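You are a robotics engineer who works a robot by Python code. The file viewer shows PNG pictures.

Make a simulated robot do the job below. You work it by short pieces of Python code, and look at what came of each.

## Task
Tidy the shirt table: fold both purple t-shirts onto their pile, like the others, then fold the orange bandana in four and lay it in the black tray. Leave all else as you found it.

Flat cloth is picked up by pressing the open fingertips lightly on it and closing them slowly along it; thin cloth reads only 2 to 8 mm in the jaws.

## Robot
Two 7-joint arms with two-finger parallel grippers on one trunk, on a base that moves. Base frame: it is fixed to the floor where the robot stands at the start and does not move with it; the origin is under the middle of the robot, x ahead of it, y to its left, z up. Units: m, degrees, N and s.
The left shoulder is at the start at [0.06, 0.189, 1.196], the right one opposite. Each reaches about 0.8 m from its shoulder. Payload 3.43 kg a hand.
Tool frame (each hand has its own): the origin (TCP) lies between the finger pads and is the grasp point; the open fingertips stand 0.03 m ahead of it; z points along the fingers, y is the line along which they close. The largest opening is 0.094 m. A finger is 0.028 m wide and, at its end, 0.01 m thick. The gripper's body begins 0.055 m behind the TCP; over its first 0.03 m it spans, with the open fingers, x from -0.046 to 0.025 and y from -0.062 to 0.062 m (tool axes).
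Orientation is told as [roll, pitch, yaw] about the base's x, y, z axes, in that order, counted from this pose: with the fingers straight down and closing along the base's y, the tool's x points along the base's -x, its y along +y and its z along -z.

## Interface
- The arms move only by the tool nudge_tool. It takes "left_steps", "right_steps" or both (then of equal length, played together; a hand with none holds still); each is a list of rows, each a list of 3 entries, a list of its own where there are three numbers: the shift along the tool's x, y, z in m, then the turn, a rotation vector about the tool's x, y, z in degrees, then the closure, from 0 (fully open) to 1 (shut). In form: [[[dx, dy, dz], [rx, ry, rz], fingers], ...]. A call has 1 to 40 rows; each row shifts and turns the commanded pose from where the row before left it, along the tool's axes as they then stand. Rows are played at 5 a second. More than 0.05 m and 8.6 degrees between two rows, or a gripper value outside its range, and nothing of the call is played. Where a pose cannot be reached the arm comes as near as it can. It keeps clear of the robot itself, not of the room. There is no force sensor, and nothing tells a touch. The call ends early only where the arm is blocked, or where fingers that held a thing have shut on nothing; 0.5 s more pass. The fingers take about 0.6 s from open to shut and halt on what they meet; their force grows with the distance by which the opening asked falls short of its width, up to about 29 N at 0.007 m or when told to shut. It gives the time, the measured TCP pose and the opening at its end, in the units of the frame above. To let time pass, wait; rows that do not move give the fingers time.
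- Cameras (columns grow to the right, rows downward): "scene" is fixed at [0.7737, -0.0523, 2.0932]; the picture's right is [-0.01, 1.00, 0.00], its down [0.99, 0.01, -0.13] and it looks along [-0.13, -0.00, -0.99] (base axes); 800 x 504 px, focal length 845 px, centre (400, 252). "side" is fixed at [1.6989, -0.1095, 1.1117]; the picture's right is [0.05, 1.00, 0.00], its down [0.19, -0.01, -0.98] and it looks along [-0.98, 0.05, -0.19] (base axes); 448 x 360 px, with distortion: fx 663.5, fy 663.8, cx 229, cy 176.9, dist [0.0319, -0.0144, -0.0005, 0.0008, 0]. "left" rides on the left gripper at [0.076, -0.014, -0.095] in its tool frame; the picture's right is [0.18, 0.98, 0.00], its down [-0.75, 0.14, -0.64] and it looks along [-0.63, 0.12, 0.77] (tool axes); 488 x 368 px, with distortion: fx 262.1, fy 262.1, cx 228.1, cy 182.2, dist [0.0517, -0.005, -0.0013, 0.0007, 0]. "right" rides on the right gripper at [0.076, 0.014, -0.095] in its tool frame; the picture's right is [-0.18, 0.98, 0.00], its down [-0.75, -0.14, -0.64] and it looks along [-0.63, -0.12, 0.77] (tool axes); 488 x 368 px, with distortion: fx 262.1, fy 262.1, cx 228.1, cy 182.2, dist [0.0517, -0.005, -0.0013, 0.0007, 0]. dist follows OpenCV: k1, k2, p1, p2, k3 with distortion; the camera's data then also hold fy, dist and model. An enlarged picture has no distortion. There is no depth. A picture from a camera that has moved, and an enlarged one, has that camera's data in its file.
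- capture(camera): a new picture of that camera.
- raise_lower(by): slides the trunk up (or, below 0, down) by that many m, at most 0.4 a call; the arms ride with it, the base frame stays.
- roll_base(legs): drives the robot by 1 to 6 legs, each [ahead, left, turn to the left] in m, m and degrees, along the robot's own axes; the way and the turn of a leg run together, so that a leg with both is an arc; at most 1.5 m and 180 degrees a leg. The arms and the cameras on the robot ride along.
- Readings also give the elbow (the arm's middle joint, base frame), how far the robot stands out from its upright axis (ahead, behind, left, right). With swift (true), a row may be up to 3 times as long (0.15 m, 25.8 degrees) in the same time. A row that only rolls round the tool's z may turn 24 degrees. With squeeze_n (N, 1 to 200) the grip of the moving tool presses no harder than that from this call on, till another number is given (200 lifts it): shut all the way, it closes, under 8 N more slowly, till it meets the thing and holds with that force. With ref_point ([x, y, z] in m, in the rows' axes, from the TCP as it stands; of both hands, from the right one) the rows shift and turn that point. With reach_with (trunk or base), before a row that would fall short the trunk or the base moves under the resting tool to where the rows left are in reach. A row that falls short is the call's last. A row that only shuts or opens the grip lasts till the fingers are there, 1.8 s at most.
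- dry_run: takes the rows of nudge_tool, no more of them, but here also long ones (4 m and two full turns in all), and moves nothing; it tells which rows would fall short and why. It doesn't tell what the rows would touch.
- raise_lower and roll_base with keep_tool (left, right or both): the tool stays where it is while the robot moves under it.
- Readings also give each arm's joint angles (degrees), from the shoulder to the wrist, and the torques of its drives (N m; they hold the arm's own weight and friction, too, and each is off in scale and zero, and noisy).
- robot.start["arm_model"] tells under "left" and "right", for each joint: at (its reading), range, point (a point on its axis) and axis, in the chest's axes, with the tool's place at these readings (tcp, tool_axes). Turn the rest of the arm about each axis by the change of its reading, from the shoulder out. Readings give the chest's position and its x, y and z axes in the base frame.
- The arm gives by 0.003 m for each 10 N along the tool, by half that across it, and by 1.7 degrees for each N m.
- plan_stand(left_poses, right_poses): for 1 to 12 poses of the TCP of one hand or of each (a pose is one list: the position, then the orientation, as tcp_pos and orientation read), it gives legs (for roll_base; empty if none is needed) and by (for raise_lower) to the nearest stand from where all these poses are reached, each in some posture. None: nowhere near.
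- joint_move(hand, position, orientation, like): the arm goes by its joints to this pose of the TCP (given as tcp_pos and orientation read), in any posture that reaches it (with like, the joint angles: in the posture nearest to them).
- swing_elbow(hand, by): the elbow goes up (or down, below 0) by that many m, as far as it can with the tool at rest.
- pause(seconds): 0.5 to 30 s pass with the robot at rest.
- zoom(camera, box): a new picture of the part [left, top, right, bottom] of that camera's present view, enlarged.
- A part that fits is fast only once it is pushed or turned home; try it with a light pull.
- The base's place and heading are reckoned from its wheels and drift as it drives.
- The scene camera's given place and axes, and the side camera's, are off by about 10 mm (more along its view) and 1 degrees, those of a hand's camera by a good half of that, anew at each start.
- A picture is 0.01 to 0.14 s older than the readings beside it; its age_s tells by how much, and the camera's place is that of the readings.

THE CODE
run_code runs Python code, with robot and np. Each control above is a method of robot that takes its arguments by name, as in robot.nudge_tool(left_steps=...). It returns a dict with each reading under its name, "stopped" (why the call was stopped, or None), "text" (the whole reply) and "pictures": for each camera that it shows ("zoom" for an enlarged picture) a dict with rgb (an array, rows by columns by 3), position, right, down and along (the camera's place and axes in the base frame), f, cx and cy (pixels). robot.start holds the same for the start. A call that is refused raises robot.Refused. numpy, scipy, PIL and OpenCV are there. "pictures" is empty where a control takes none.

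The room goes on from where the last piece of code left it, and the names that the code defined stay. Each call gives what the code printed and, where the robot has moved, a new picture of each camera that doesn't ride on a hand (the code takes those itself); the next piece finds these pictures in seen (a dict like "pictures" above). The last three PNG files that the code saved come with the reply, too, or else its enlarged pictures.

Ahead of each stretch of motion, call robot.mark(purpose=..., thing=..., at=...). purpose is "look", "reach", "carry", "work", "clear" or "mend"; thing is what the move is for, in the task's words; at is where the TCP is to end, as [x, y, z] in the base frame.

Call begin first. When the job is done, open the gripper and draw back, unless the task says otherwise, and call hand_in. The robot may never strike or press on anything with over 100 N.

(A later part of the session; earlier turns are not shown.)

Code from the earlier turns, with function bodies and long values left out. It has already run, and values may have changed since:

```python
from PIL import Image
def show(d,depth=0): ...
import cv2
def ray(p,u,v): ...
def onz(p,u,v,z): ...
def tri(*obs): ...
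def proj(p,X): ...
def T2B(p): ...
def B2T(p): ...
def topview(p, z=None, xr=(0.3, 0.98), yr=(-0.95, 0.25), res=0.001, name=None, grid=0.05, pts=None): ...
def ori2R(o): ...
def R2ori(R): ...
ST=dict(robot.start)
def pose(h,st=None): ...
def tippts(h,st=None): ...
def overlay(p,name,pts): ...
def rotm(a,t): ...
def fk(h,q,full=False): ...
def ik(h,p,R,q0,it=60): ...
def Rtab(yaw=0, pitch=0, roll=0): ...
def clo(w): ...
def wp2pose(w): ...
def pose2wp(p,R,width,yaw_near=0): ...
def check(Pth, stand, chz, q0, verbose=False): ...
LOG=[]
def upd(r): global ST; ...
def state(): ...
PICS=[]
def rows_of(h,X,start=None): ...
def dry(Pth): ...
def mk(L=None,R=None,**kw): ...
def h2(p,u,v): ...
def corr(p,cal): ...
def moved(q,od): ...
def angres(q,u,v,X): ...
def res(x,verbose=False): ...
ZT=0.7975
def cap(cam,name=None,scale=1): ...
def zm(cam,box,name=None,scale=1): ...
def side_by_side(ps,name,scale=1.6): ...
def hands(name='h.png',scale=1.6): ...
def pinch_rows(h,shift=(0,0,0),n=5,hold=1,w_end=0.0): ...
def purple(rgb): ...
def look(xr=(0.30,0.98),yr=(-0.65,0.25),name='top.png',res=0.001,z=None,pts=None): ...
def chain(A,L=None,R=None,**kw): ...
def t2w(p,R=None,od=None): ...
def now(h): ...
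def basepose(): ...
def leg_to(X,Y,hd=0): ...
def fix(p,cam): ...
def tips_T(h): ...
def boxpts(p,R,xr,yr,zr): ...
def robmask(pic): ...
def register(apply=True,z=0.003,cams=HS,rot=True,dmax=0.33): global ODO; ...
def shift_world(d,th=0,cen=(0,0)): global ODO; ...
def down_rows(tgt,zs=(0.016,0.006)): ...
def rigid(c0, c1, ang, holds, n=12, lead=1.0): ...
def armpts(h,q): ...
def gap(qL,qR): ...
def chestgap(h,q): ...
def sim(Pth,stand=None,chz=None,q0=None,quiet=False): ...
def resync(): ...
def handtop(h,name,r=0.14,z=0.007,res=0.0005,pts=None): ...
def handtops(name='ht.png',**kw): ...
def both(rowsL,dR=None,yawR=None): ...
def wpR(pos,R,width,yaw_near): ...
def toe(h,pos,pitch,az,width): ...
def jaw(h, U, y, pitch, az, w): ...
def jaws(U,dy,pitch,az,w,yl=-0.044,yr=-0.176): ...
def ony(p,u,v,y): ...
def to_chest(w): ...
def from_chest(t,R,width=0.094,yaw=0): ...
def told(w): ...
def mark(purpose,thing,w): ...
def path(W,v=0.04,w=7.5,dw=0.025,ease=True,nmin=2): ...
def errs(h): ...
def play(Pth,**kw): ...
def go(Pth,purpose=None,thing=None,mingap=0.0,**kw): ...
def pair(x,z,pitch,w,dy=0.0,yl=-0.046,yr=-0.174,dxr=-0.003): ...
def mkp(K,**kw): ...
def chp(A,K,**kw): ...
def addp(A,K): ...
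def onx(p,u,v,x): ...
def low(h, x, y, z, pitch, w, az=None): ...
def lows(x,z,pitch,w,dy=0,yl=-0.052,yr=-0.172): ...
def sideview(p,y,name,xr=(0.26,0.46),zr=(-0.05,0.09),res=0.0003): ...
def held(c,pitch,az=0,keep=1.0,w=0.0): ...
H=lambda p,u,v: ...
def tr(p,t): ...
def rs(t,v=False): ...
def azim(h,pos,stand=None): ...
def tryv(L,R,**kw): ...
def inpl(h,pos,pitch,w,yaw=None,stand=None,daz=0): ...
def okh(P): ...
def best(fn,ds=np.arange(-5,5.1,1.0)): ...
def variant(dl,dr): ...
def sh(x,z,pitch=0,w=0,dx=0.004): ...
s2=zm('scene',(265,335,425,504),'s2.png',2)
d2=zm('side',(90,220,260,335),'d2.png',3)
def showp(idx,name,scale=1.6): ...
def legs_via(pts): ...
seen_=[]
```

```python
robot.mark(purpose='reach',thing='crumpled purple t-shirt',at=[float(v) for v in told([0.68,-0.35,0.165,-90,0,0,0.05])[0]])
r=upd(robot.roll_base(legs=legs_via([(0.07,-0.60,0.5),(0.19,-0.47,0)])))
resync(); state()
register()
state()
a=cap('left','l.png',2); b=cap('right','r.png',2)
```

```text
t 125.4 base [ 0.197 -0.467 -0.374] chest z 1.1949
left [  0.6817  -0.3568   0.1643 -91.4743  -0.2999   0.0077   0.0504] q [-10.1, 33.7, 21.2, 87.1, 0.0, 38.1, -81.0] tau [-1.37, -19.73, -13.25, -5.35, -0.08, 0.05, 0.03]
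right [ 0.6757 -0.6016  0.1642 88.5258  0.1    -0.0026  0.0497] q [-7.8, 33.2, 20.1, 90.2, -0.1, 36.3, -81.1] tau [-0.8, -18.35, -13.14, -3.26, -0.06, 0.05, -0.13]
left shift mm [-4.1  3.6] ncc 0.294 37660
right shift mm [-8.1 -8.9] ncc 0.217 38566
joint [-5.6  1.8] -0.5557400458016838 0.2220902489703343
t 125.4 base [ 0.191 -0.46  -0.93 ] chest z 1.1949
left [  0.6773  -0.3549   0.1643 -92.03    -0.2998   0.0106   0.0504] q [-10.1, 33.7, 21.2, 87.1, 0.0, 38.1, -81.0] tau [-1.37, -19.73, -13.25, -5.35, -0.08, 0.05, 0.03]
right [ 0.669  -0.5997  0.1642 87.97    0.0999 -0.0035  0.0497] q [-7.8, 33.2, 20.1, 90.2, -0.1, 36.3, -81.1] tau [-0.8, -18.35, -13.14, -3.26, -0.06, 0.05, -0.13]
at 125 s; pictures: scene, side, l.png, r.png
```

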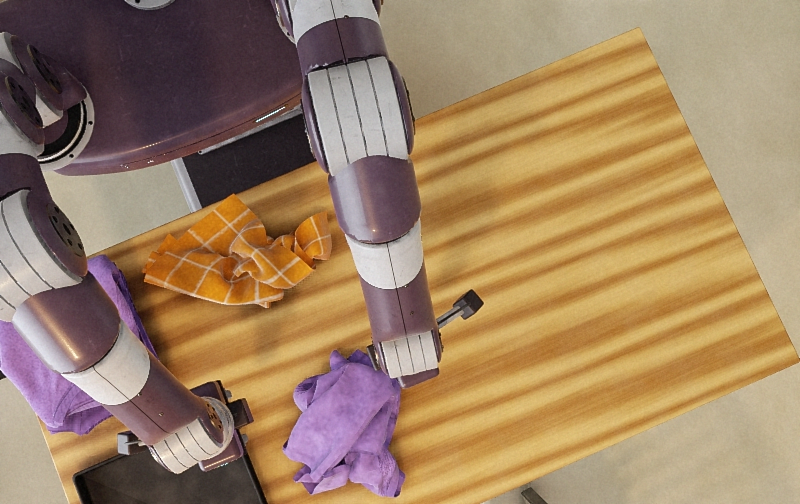

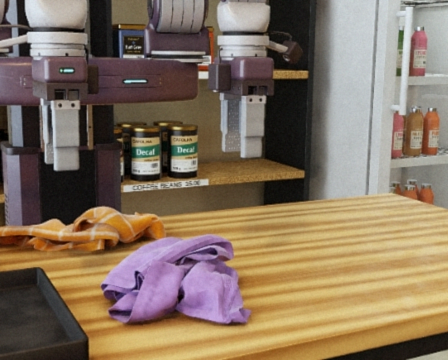

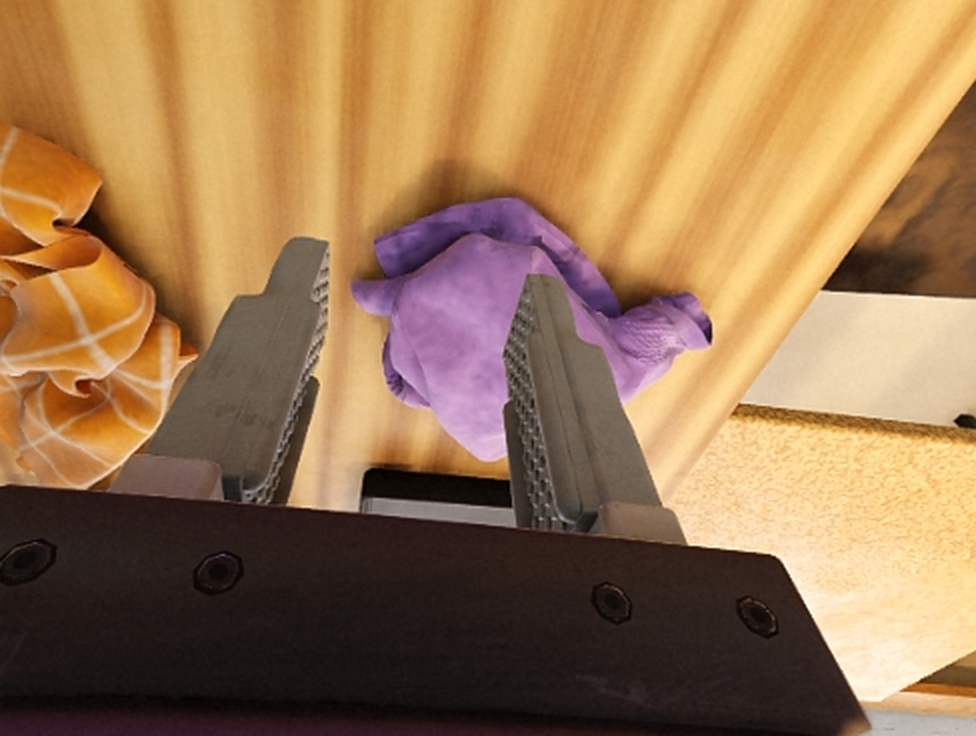

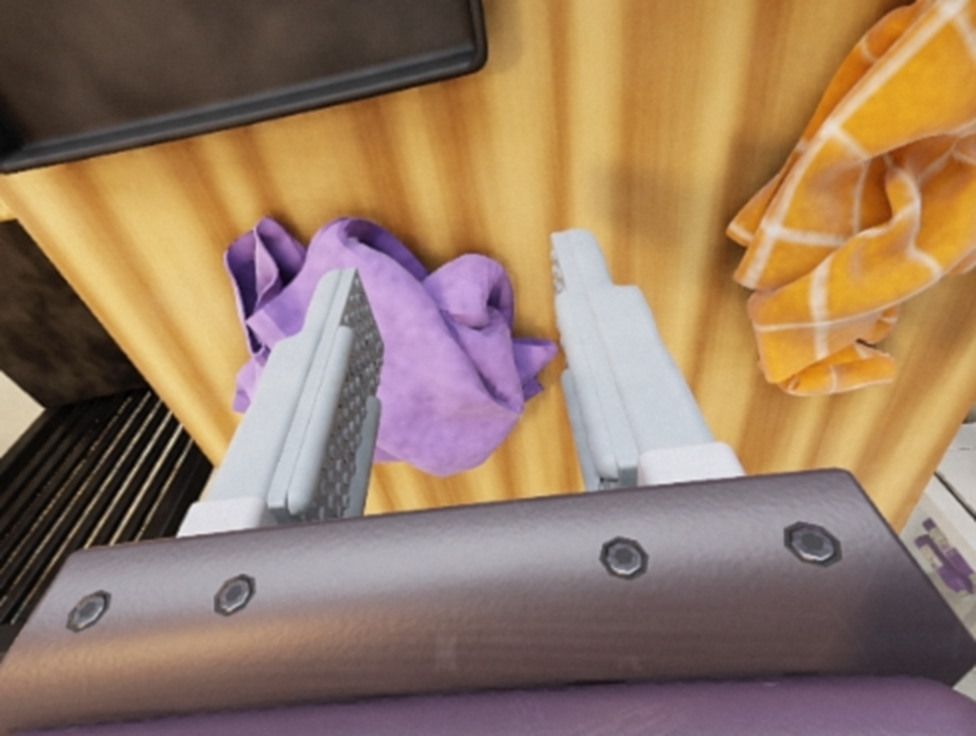

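```python
za=zm('left',(165,85,365,240),'zl.png',3)
zb=zm('right',(100,95,290,245),'zr.png',3)
zb2=zm('right',(105,100,215,185),'zr2.png',3)
```

```text
at 125 s; pictures: zl.png, zr.png, zr2.png
```

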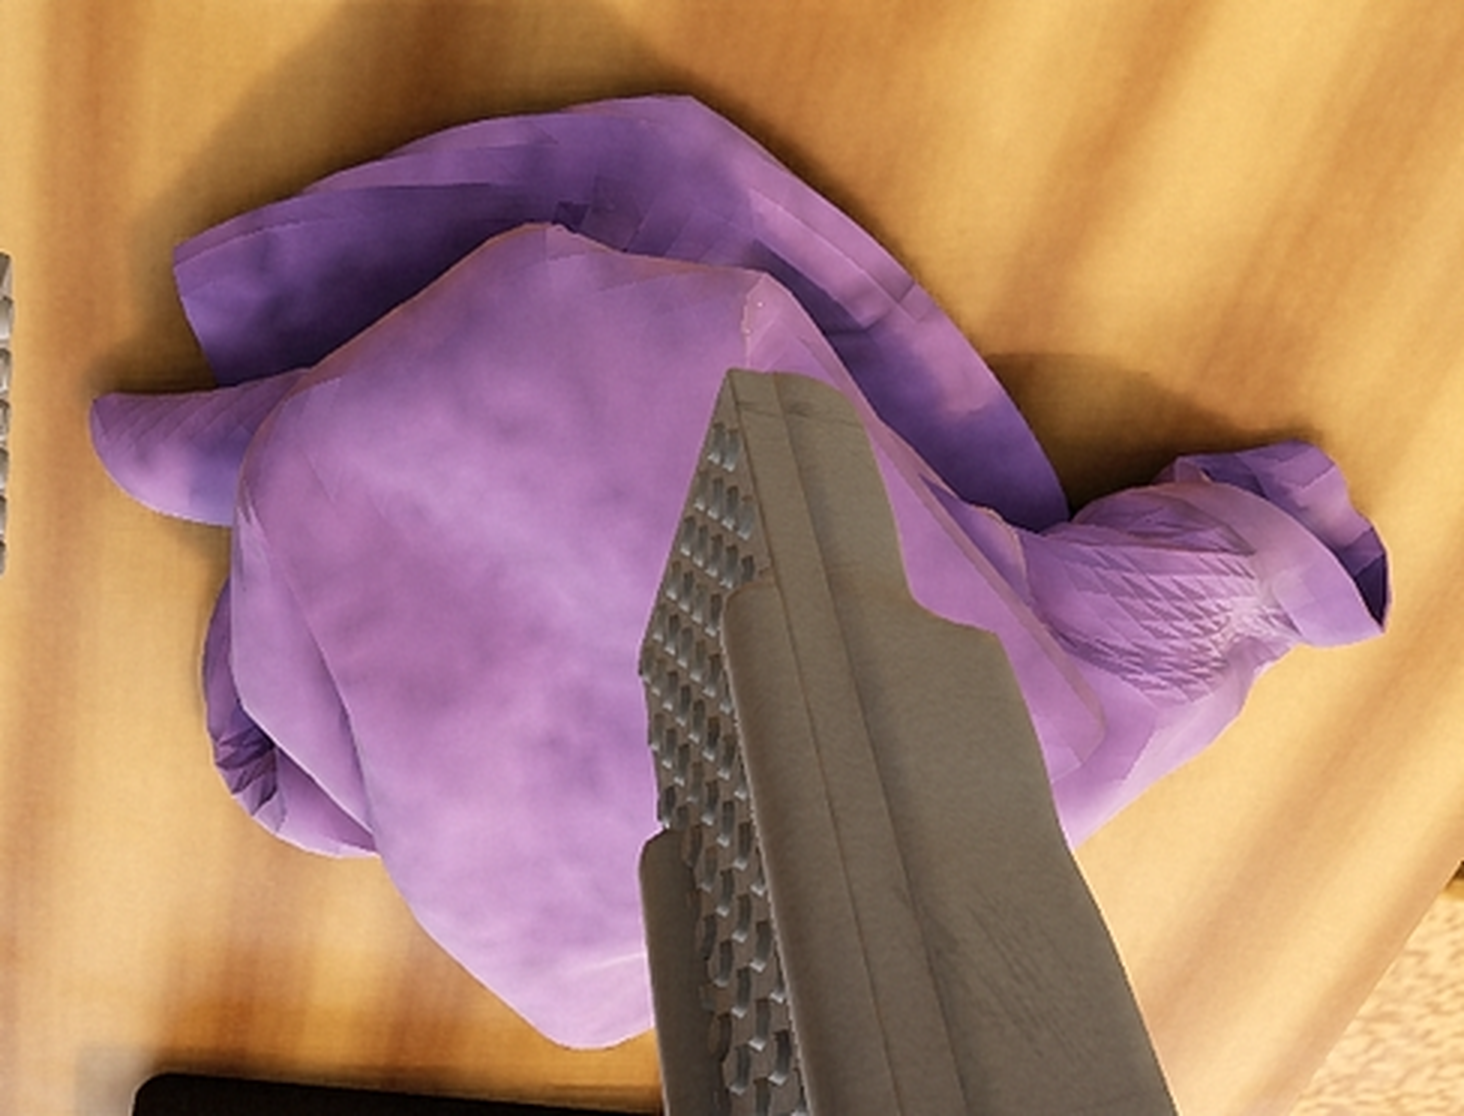

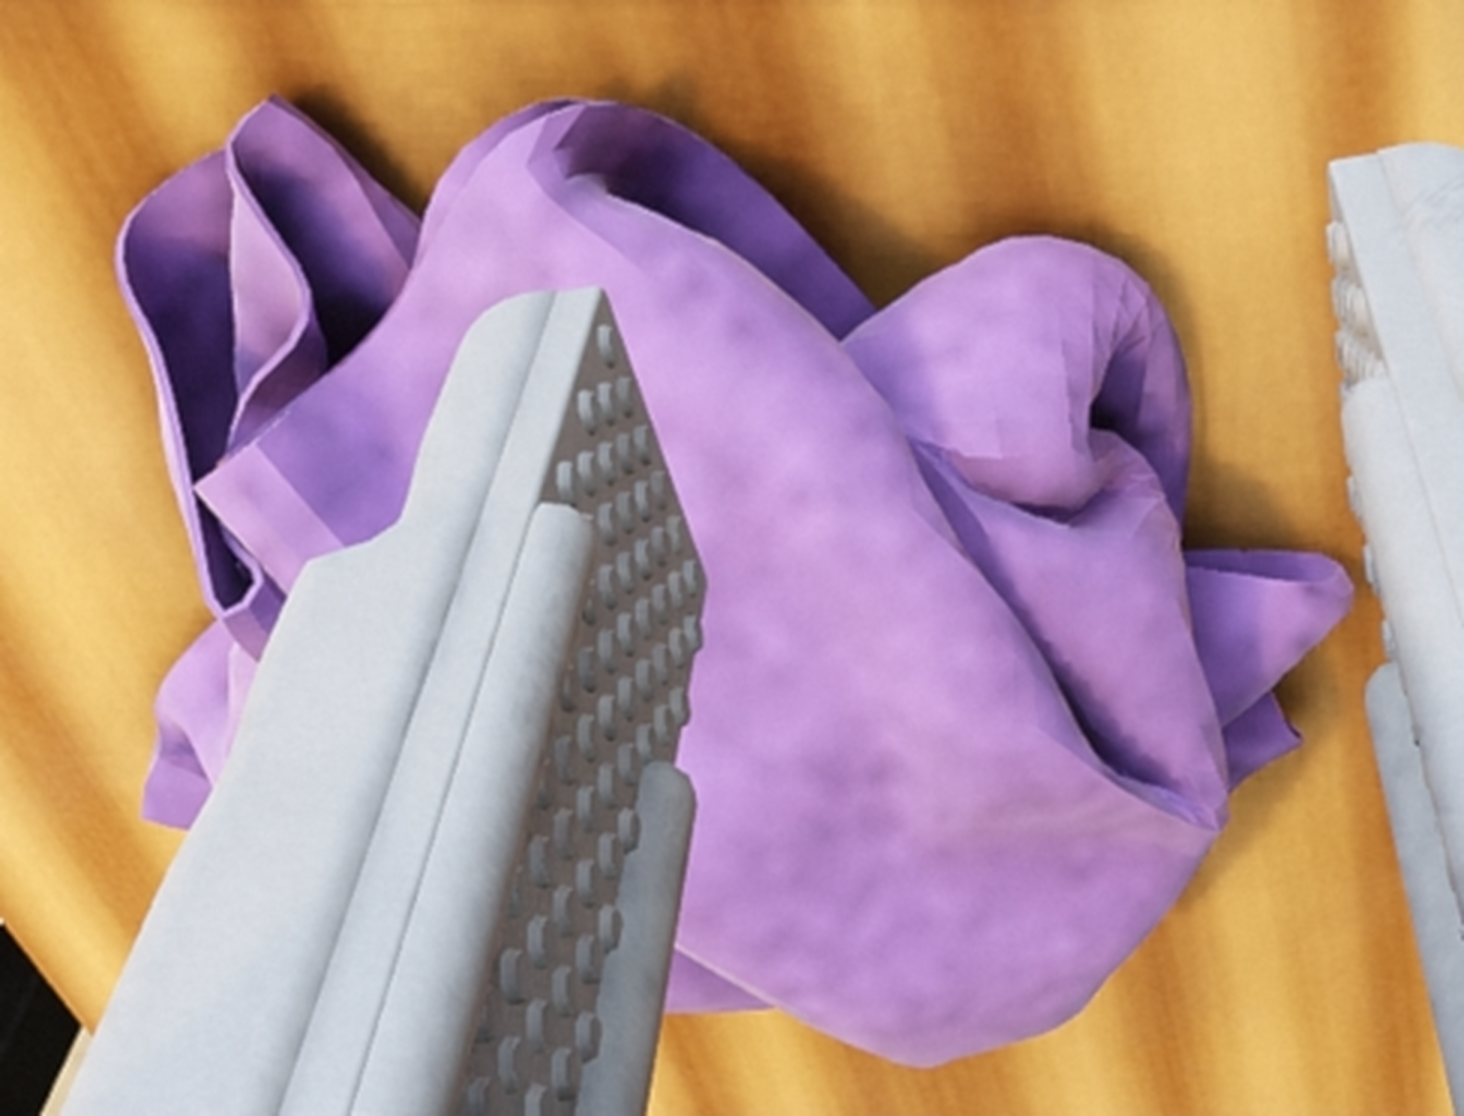

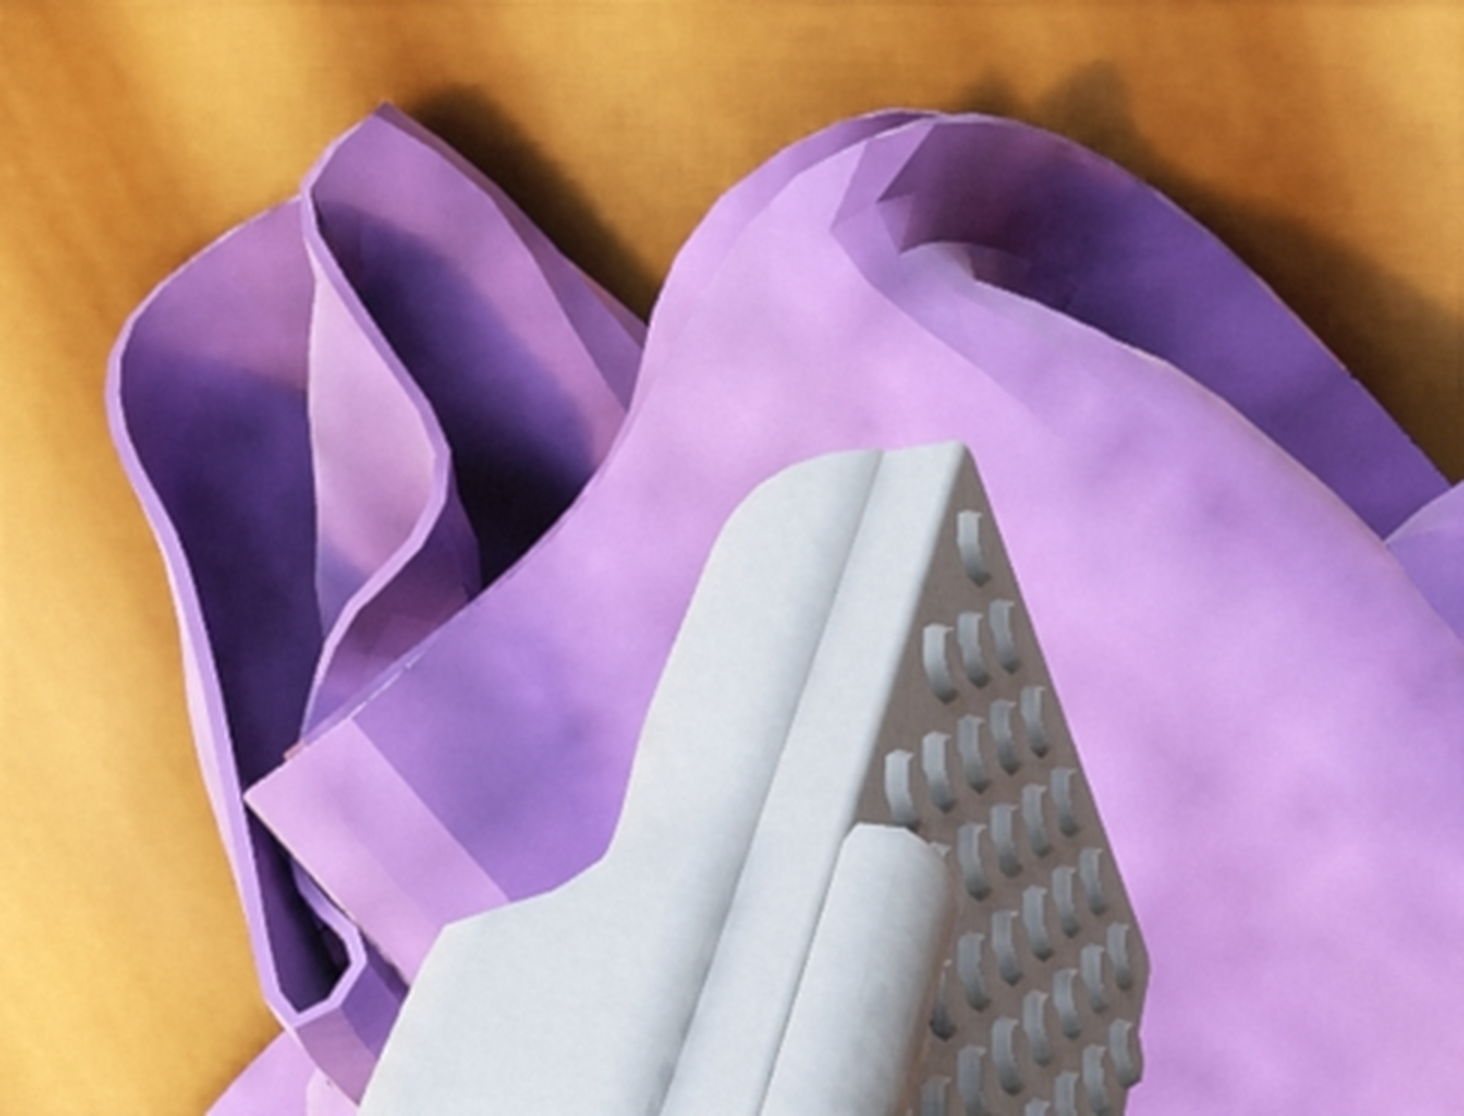

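```python
def T3(*obs):
    X,e=tri(*[(p,u/s,v/s) for p,s,u,v in obs]); X=B2T(X); X[2]-=ZT
    return np.round(X,4),np.round(np.array(e)*1000,1)
print('A ridge',T3((s2,2,622,872),(d2,3,385,485),(zb2,3,245,797)))
print('A ridge (fixed cams)',T3((s2,2,622,872),(d2,3,385,485)),T3((s2,2,595,842),(d2,3,355,482)))
print('S2 top',T3((s2,2,672,842),(d2,3,490,395)),T3((s2,2,672,842),(d2,3,490,395),(zb2,3,292,1020)))
print('S2 bot',T3((s2,2,490,860),(d2,3,147,797)),T3((s2,2,490,860),(d2,3,147,797),(zb2,3,385,103)))
print('S2 low far',T3((s2,2,600,952),(d2,3,290,892)))
print('C',T3((s2,2,1003,716),(d2,3,1008,325)))
print('fold',T3((s2,2,1090,355),(d2,3,1115,262)),T3((s2,2,1090,355),(d2,3,1115,262),(za,3,765,275)))
print('U bend',T3((s2,2,430,680),(d2,3,88,592)))
print('valley',T3((s2,2,598,805),(d2,3,345,618)))
print('collar',T3((s2,2,1160,840),(d2,3,1277,800)),T3((s2,2,1110,968),(d2,3,1240,893)), T3((s2,2,1160,840),(za,3,1300,443)))
print('S3 tip',T3((s2,2,877,85),(za,3,175,250)),T3((s2,2,877,85),(zb,3,1300,742)),T3((s2,2,877,85),(za,3,175,250),(zb,3,1300,742)))
print('flap',T3((s2,2,742,90),(za,3,95,400),(zb,3,1350,590)))
```

```text
A ridge (array([ 0.7968, -0.5466,  0.0598]), array([1.6, 1.6, 2.6]))
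A ridge (fixed cams) (array([ 0.7973, -0.5479,  0.0587]), array([0.5, 0.5])) (array([ 0.7888, -0.5507,  0.0569]), array([1.3, 1.3]))
S2 top (array([ 0.795 , -0.5319,  0.0696]), array([1.5, 1.5])) (array([ 0.7954, -0.5312,  0.0709]), array([2.1, 1.6, 1.8]))
S2 bot (array([ 0.7863, -0.5827,  0.0125]), array([1.4, 1.4])) (array([ 0.7843, -0.5811,  0.012 ]), array([3.3, 0.8, 3.2]))
S2 low far (array([ 0.8173, -0.5688,  0.007 ]), array([0.4, 0.4]))
C (array([ 0.7988, -0.4493,  0.0705]), array([1.2, 1.2]))
fold (array([ 0.7302, -0.3978,  0.0557]), array([1.3, 1.3])) (array([ 0.7306, -0.3946,  0.0531]), array([4.4, 2.7, 6.3]))
U bend (array([ 0.7395, -0.5778,  0.0278]), array([0.8, 0.8]))
valley (array([ 0.7828, -0.5505,  0.0338]), array([0.9, 0.9]))
collar (array([ 0.8479, -0.4288,  0.008 ]), array([2.1, 2.1])) (array([ 0.8725, -0.4503,  0.0069]), array([4.5, 4.5])) (array([ 0.8476, -0.4313,  0.0005]), array([0.3, 0.3]))
S3 tip (array([ 0.6486, -0.4235,  0.    ]), array([0.2, 0.2])) (array([ 0.6494, -0.4226,  0.0196]), array([0.4, 0.4])) (array([ 0.6495, -0.4193,  0.0138]), array([3.6, 2.7, 1.6]))
flap (array([ 0.6369, -0.4509,  0.0099]), array([3.8, 2.8, 1.9]))
at 125 s; pictures: none, as the robot has not moved
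```

```python
def finger_pts(h,w=None):
    x=now(h); p,R=wp2pose(x); w=x[6] if w is None else w
    P=[]
    for sy in(-1,1):
        for xx in(-0.009,0.009):
            for yy in (w/2,w/2+0.01):
                P.append(p+R@np.array([xx,sy*yy,0.03]))
    return np.array(P)
def overlay(p,P,name,scale=2,r=3):
    im=np.array(Image.fromarray(p['rgb']).resize((int(p['rgb'].shape[1]*scale),int(p['rgb'].shape[0]*scale)),Image.LANCZOS))
    for u,v in proj(p,P): cv2.circle(im,(int(round((u+0.5)*scale-0.5)),int(round((v+0.5)*scale-0.5))),r,(255,0,0),-1,cv2.LINE_AA)
    Image.fromarray(im).save(name)
d=zm('side',(20,90,290,200))
overlay(d,np.vstack([finger_pts('left'),finger_pts('right')]),'d.png',3)
```

```text
at 125 s; pictures: d.png
```

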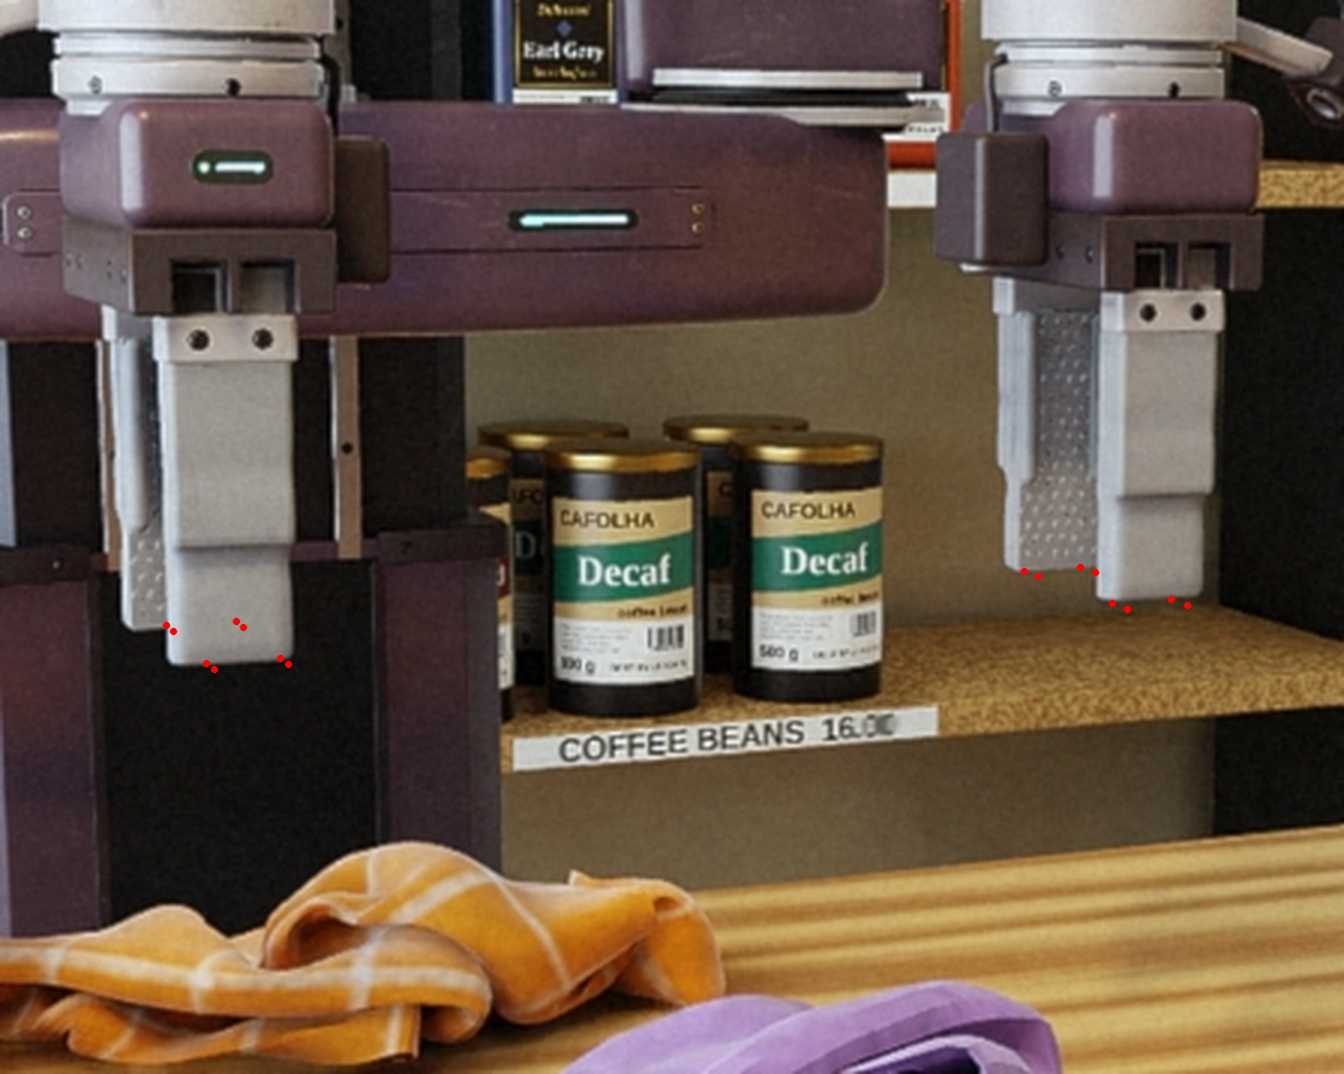

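```python
def epi(pa,sa,pts,pb,sb,name,zs=np.arange(0,0.101,0.01),crop=None):
    im=np.array(Image.fromarray(pb['rgb']).resize((int(pb['rgb'].shape[1]*sb),int(pb['rgb'].shape[0]*sb)),Image.LANCZOS))
    for k,(u,v) in enumerate(pts):
        P=np.array([onz(pa,u/sa,v/sa,ZT+z) for z in zs]); uv=proj(pb,P)*sb
        print(k,(u,v),np.round(B2T(P[len(P)//2]),3)[:2])
        for z,(x,y) in zip(zs,uv):
            cv2.circle(im,(int(x),int(y)),3,(255,0,0),-1); cv2.putText(im,'%d'%round(z*100),(int(x)+4,int(y)+4),0,0.4,(255,255,0),1,cv2.LINE_AA)
    if crop: im=im[crop[1]:crop[3],crop[0]:crop[2]]
    Image.fromarray(im).save(name)
epi(s2,2,[(700,805),(780,750),(850,660),(940,540),(1010,440)],d2,3,'e.png')
s3=zm('scene',(285,440,365,500),'s3.png',2)
d3=zm('side',(100,255,200,325),'d3.png',3)
```

```text
0 (700, 805) [ 0.791 -0.527]
1 (780, 750) [ 0.787 -0.504]
2 (850, 660) [ 0.774 -0.48 ]
3 (940, 540) [ 0.756 -0.449]
4 (1010, 440) [ 0.741 -0.425]
at 125 s; pictures: e.png, s3.png, d3.png
```

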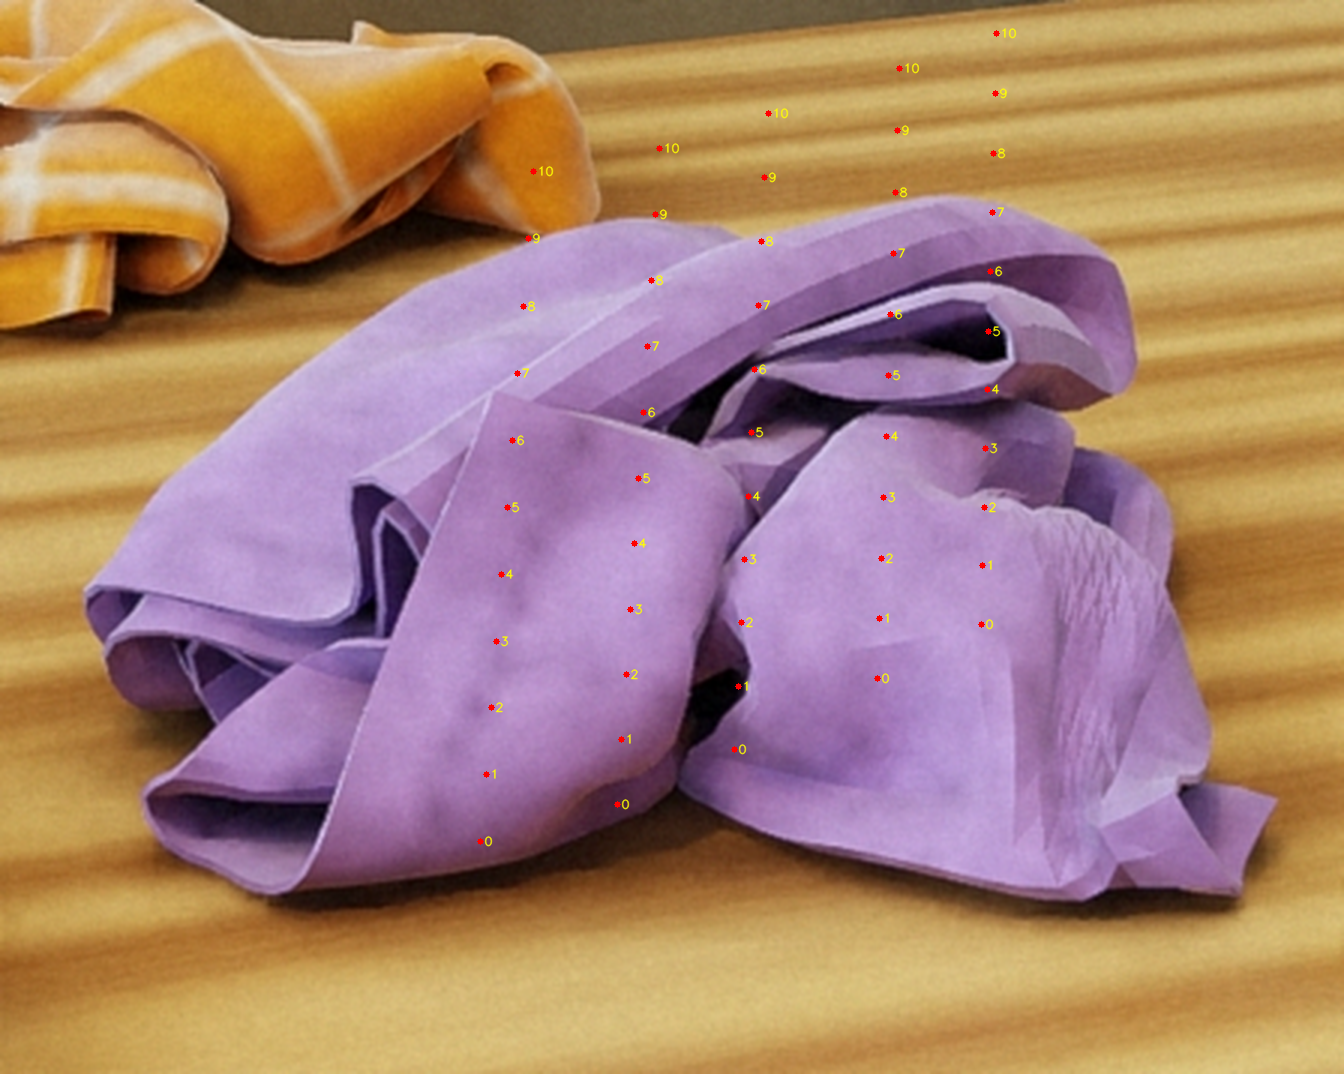

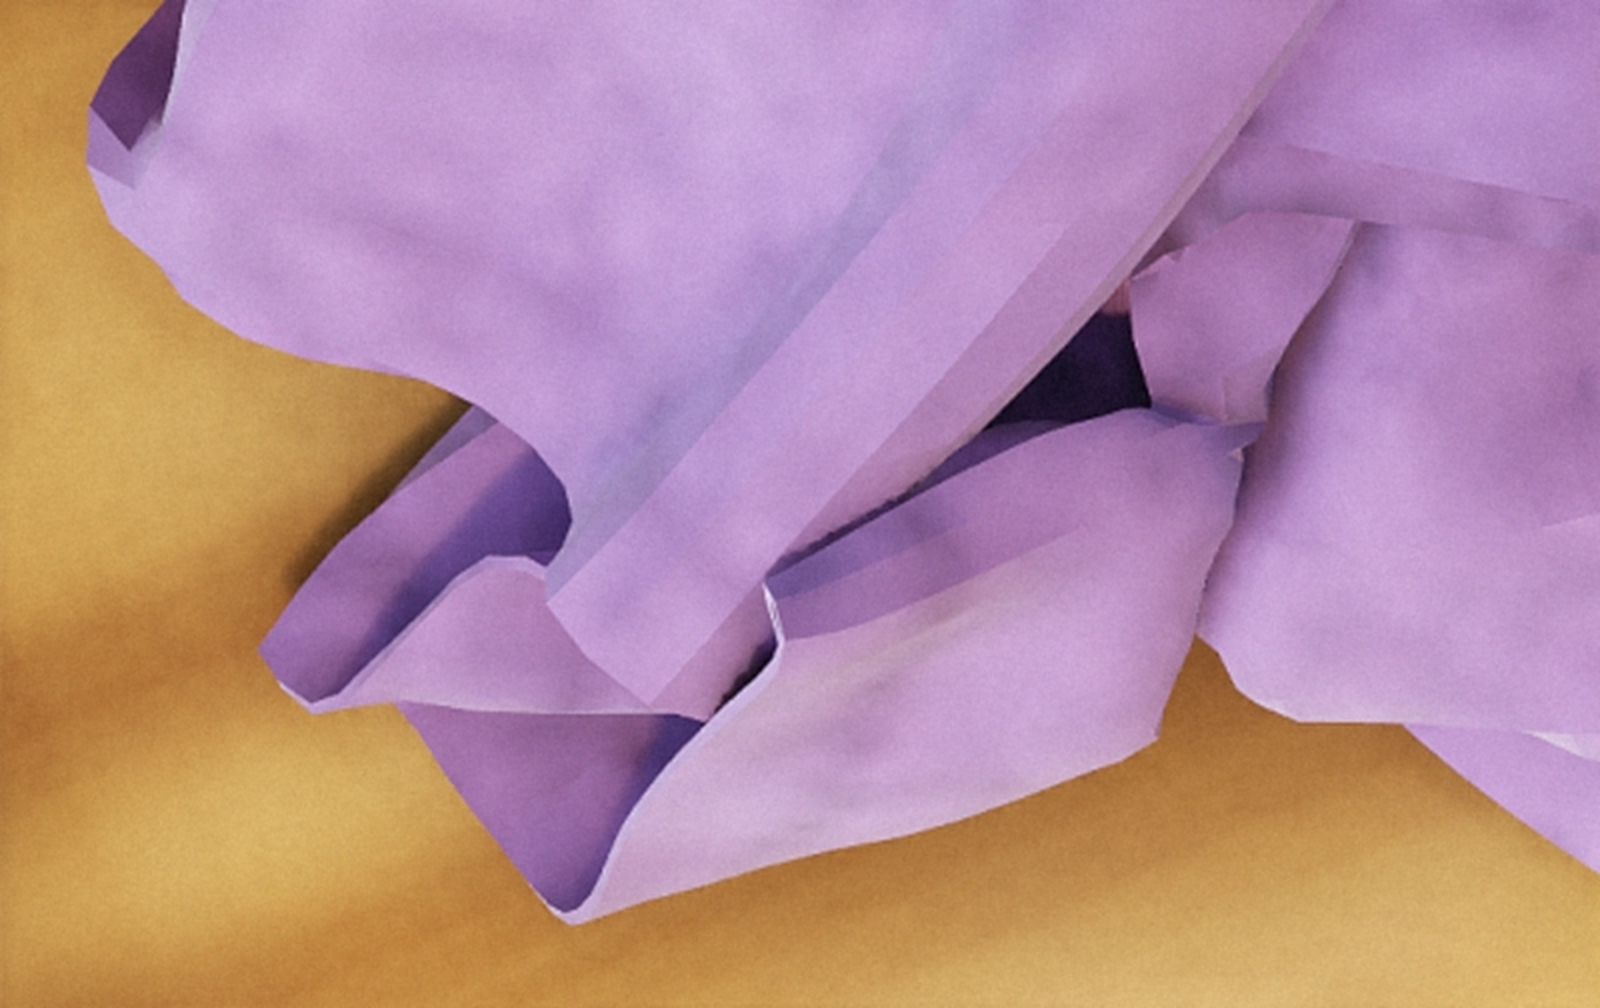

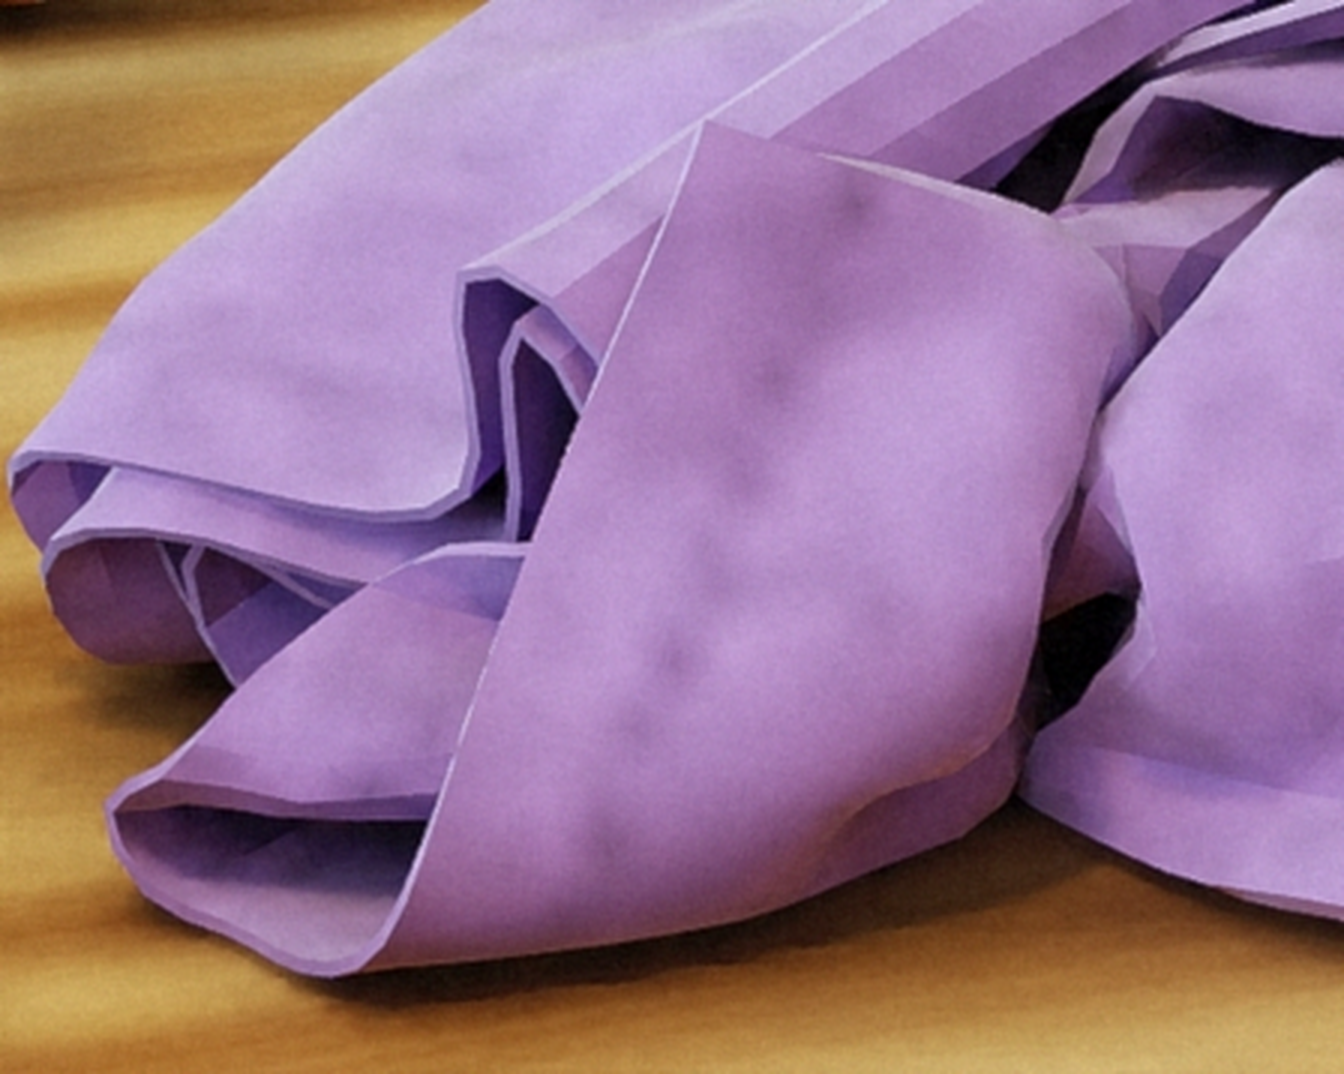

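```python
for pit in (0,5,10):
    tg=[0.778,-0.518,0.047,114,pit,0,0.03]
    P=mk(R=[[0.765,-0.535,0.135,110,pit,0,0.034],[0.778,-0.518,0.098,114,pit,0,0.03],tg]); o,g,cg=sim(P); print(np.round(o['right'][1][-1]))
```

```text
SIM n 7 ik {'left': 0.0001, 'right': 0.0003} arm gap [0.121 0.107 0.098 0.094 0.092 0.088 0.084] chest gap {'left': 0.236, 'right': 0.212}
[ -15.   77.    3.   50.    0.   51. -100.]
SIM n 7 ik {'left': 0.0001, 'right': 0.0001} arm gap [0.121 0.106 0.095 0.089 0.088 0.082 0.079] chest gap {'left': 0.236, 'right': 0.216}
[-15.  70.  11.  54.  -2.  41. -98.]
SIM n 7 ik {'left': 0.0001, 'right': 0.0001} arm gap [0.122 0.106 0.093 0.085 0.08  0.077 0.073] chest gap {'left': 0.236, 'right': 0.22}
[-16.  65.  15.  60.  -5.  31. -95.]
at 125 s; pictures: none, as the robot has not moved
```

```python
P=mk(R=[[0.765,-0.535,0.135,110,5,0,0.034],[0.778,-0.518,0.096,114,5,0,0.03]])
go(P,'reach','crumpled purple t-shirt, hem corner')
b=cap('right','r.png',2)
d=zm('side',(90,190,260,325)); overlay(d,finger_pts('right'),'d.png',3)
zb=zm('right',(150,60,330,200),'zr.png',3)
```

```text
SIM n 6 ik {'left': 0.0001, 'right': 0.0001} arm gap [0.122 0.108 0.097 0.09  0.09  0.088] chest gap {'left': 0.236, 'right': 0.232}
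DRY: every row is in reach
right cmd [  0.778  -0.518   0.096 114.      5.     -0.      0.03 ] err mm [ 0.1  0.6 -0.2] deg 0.4 w 0.0307 q [-16  62  11  59  -2  43 -98] tau [-0.72, -24.15, -14.73, -3.69]
at 127 s; pictures: scene, side, r.png, d.png, zr.png
```

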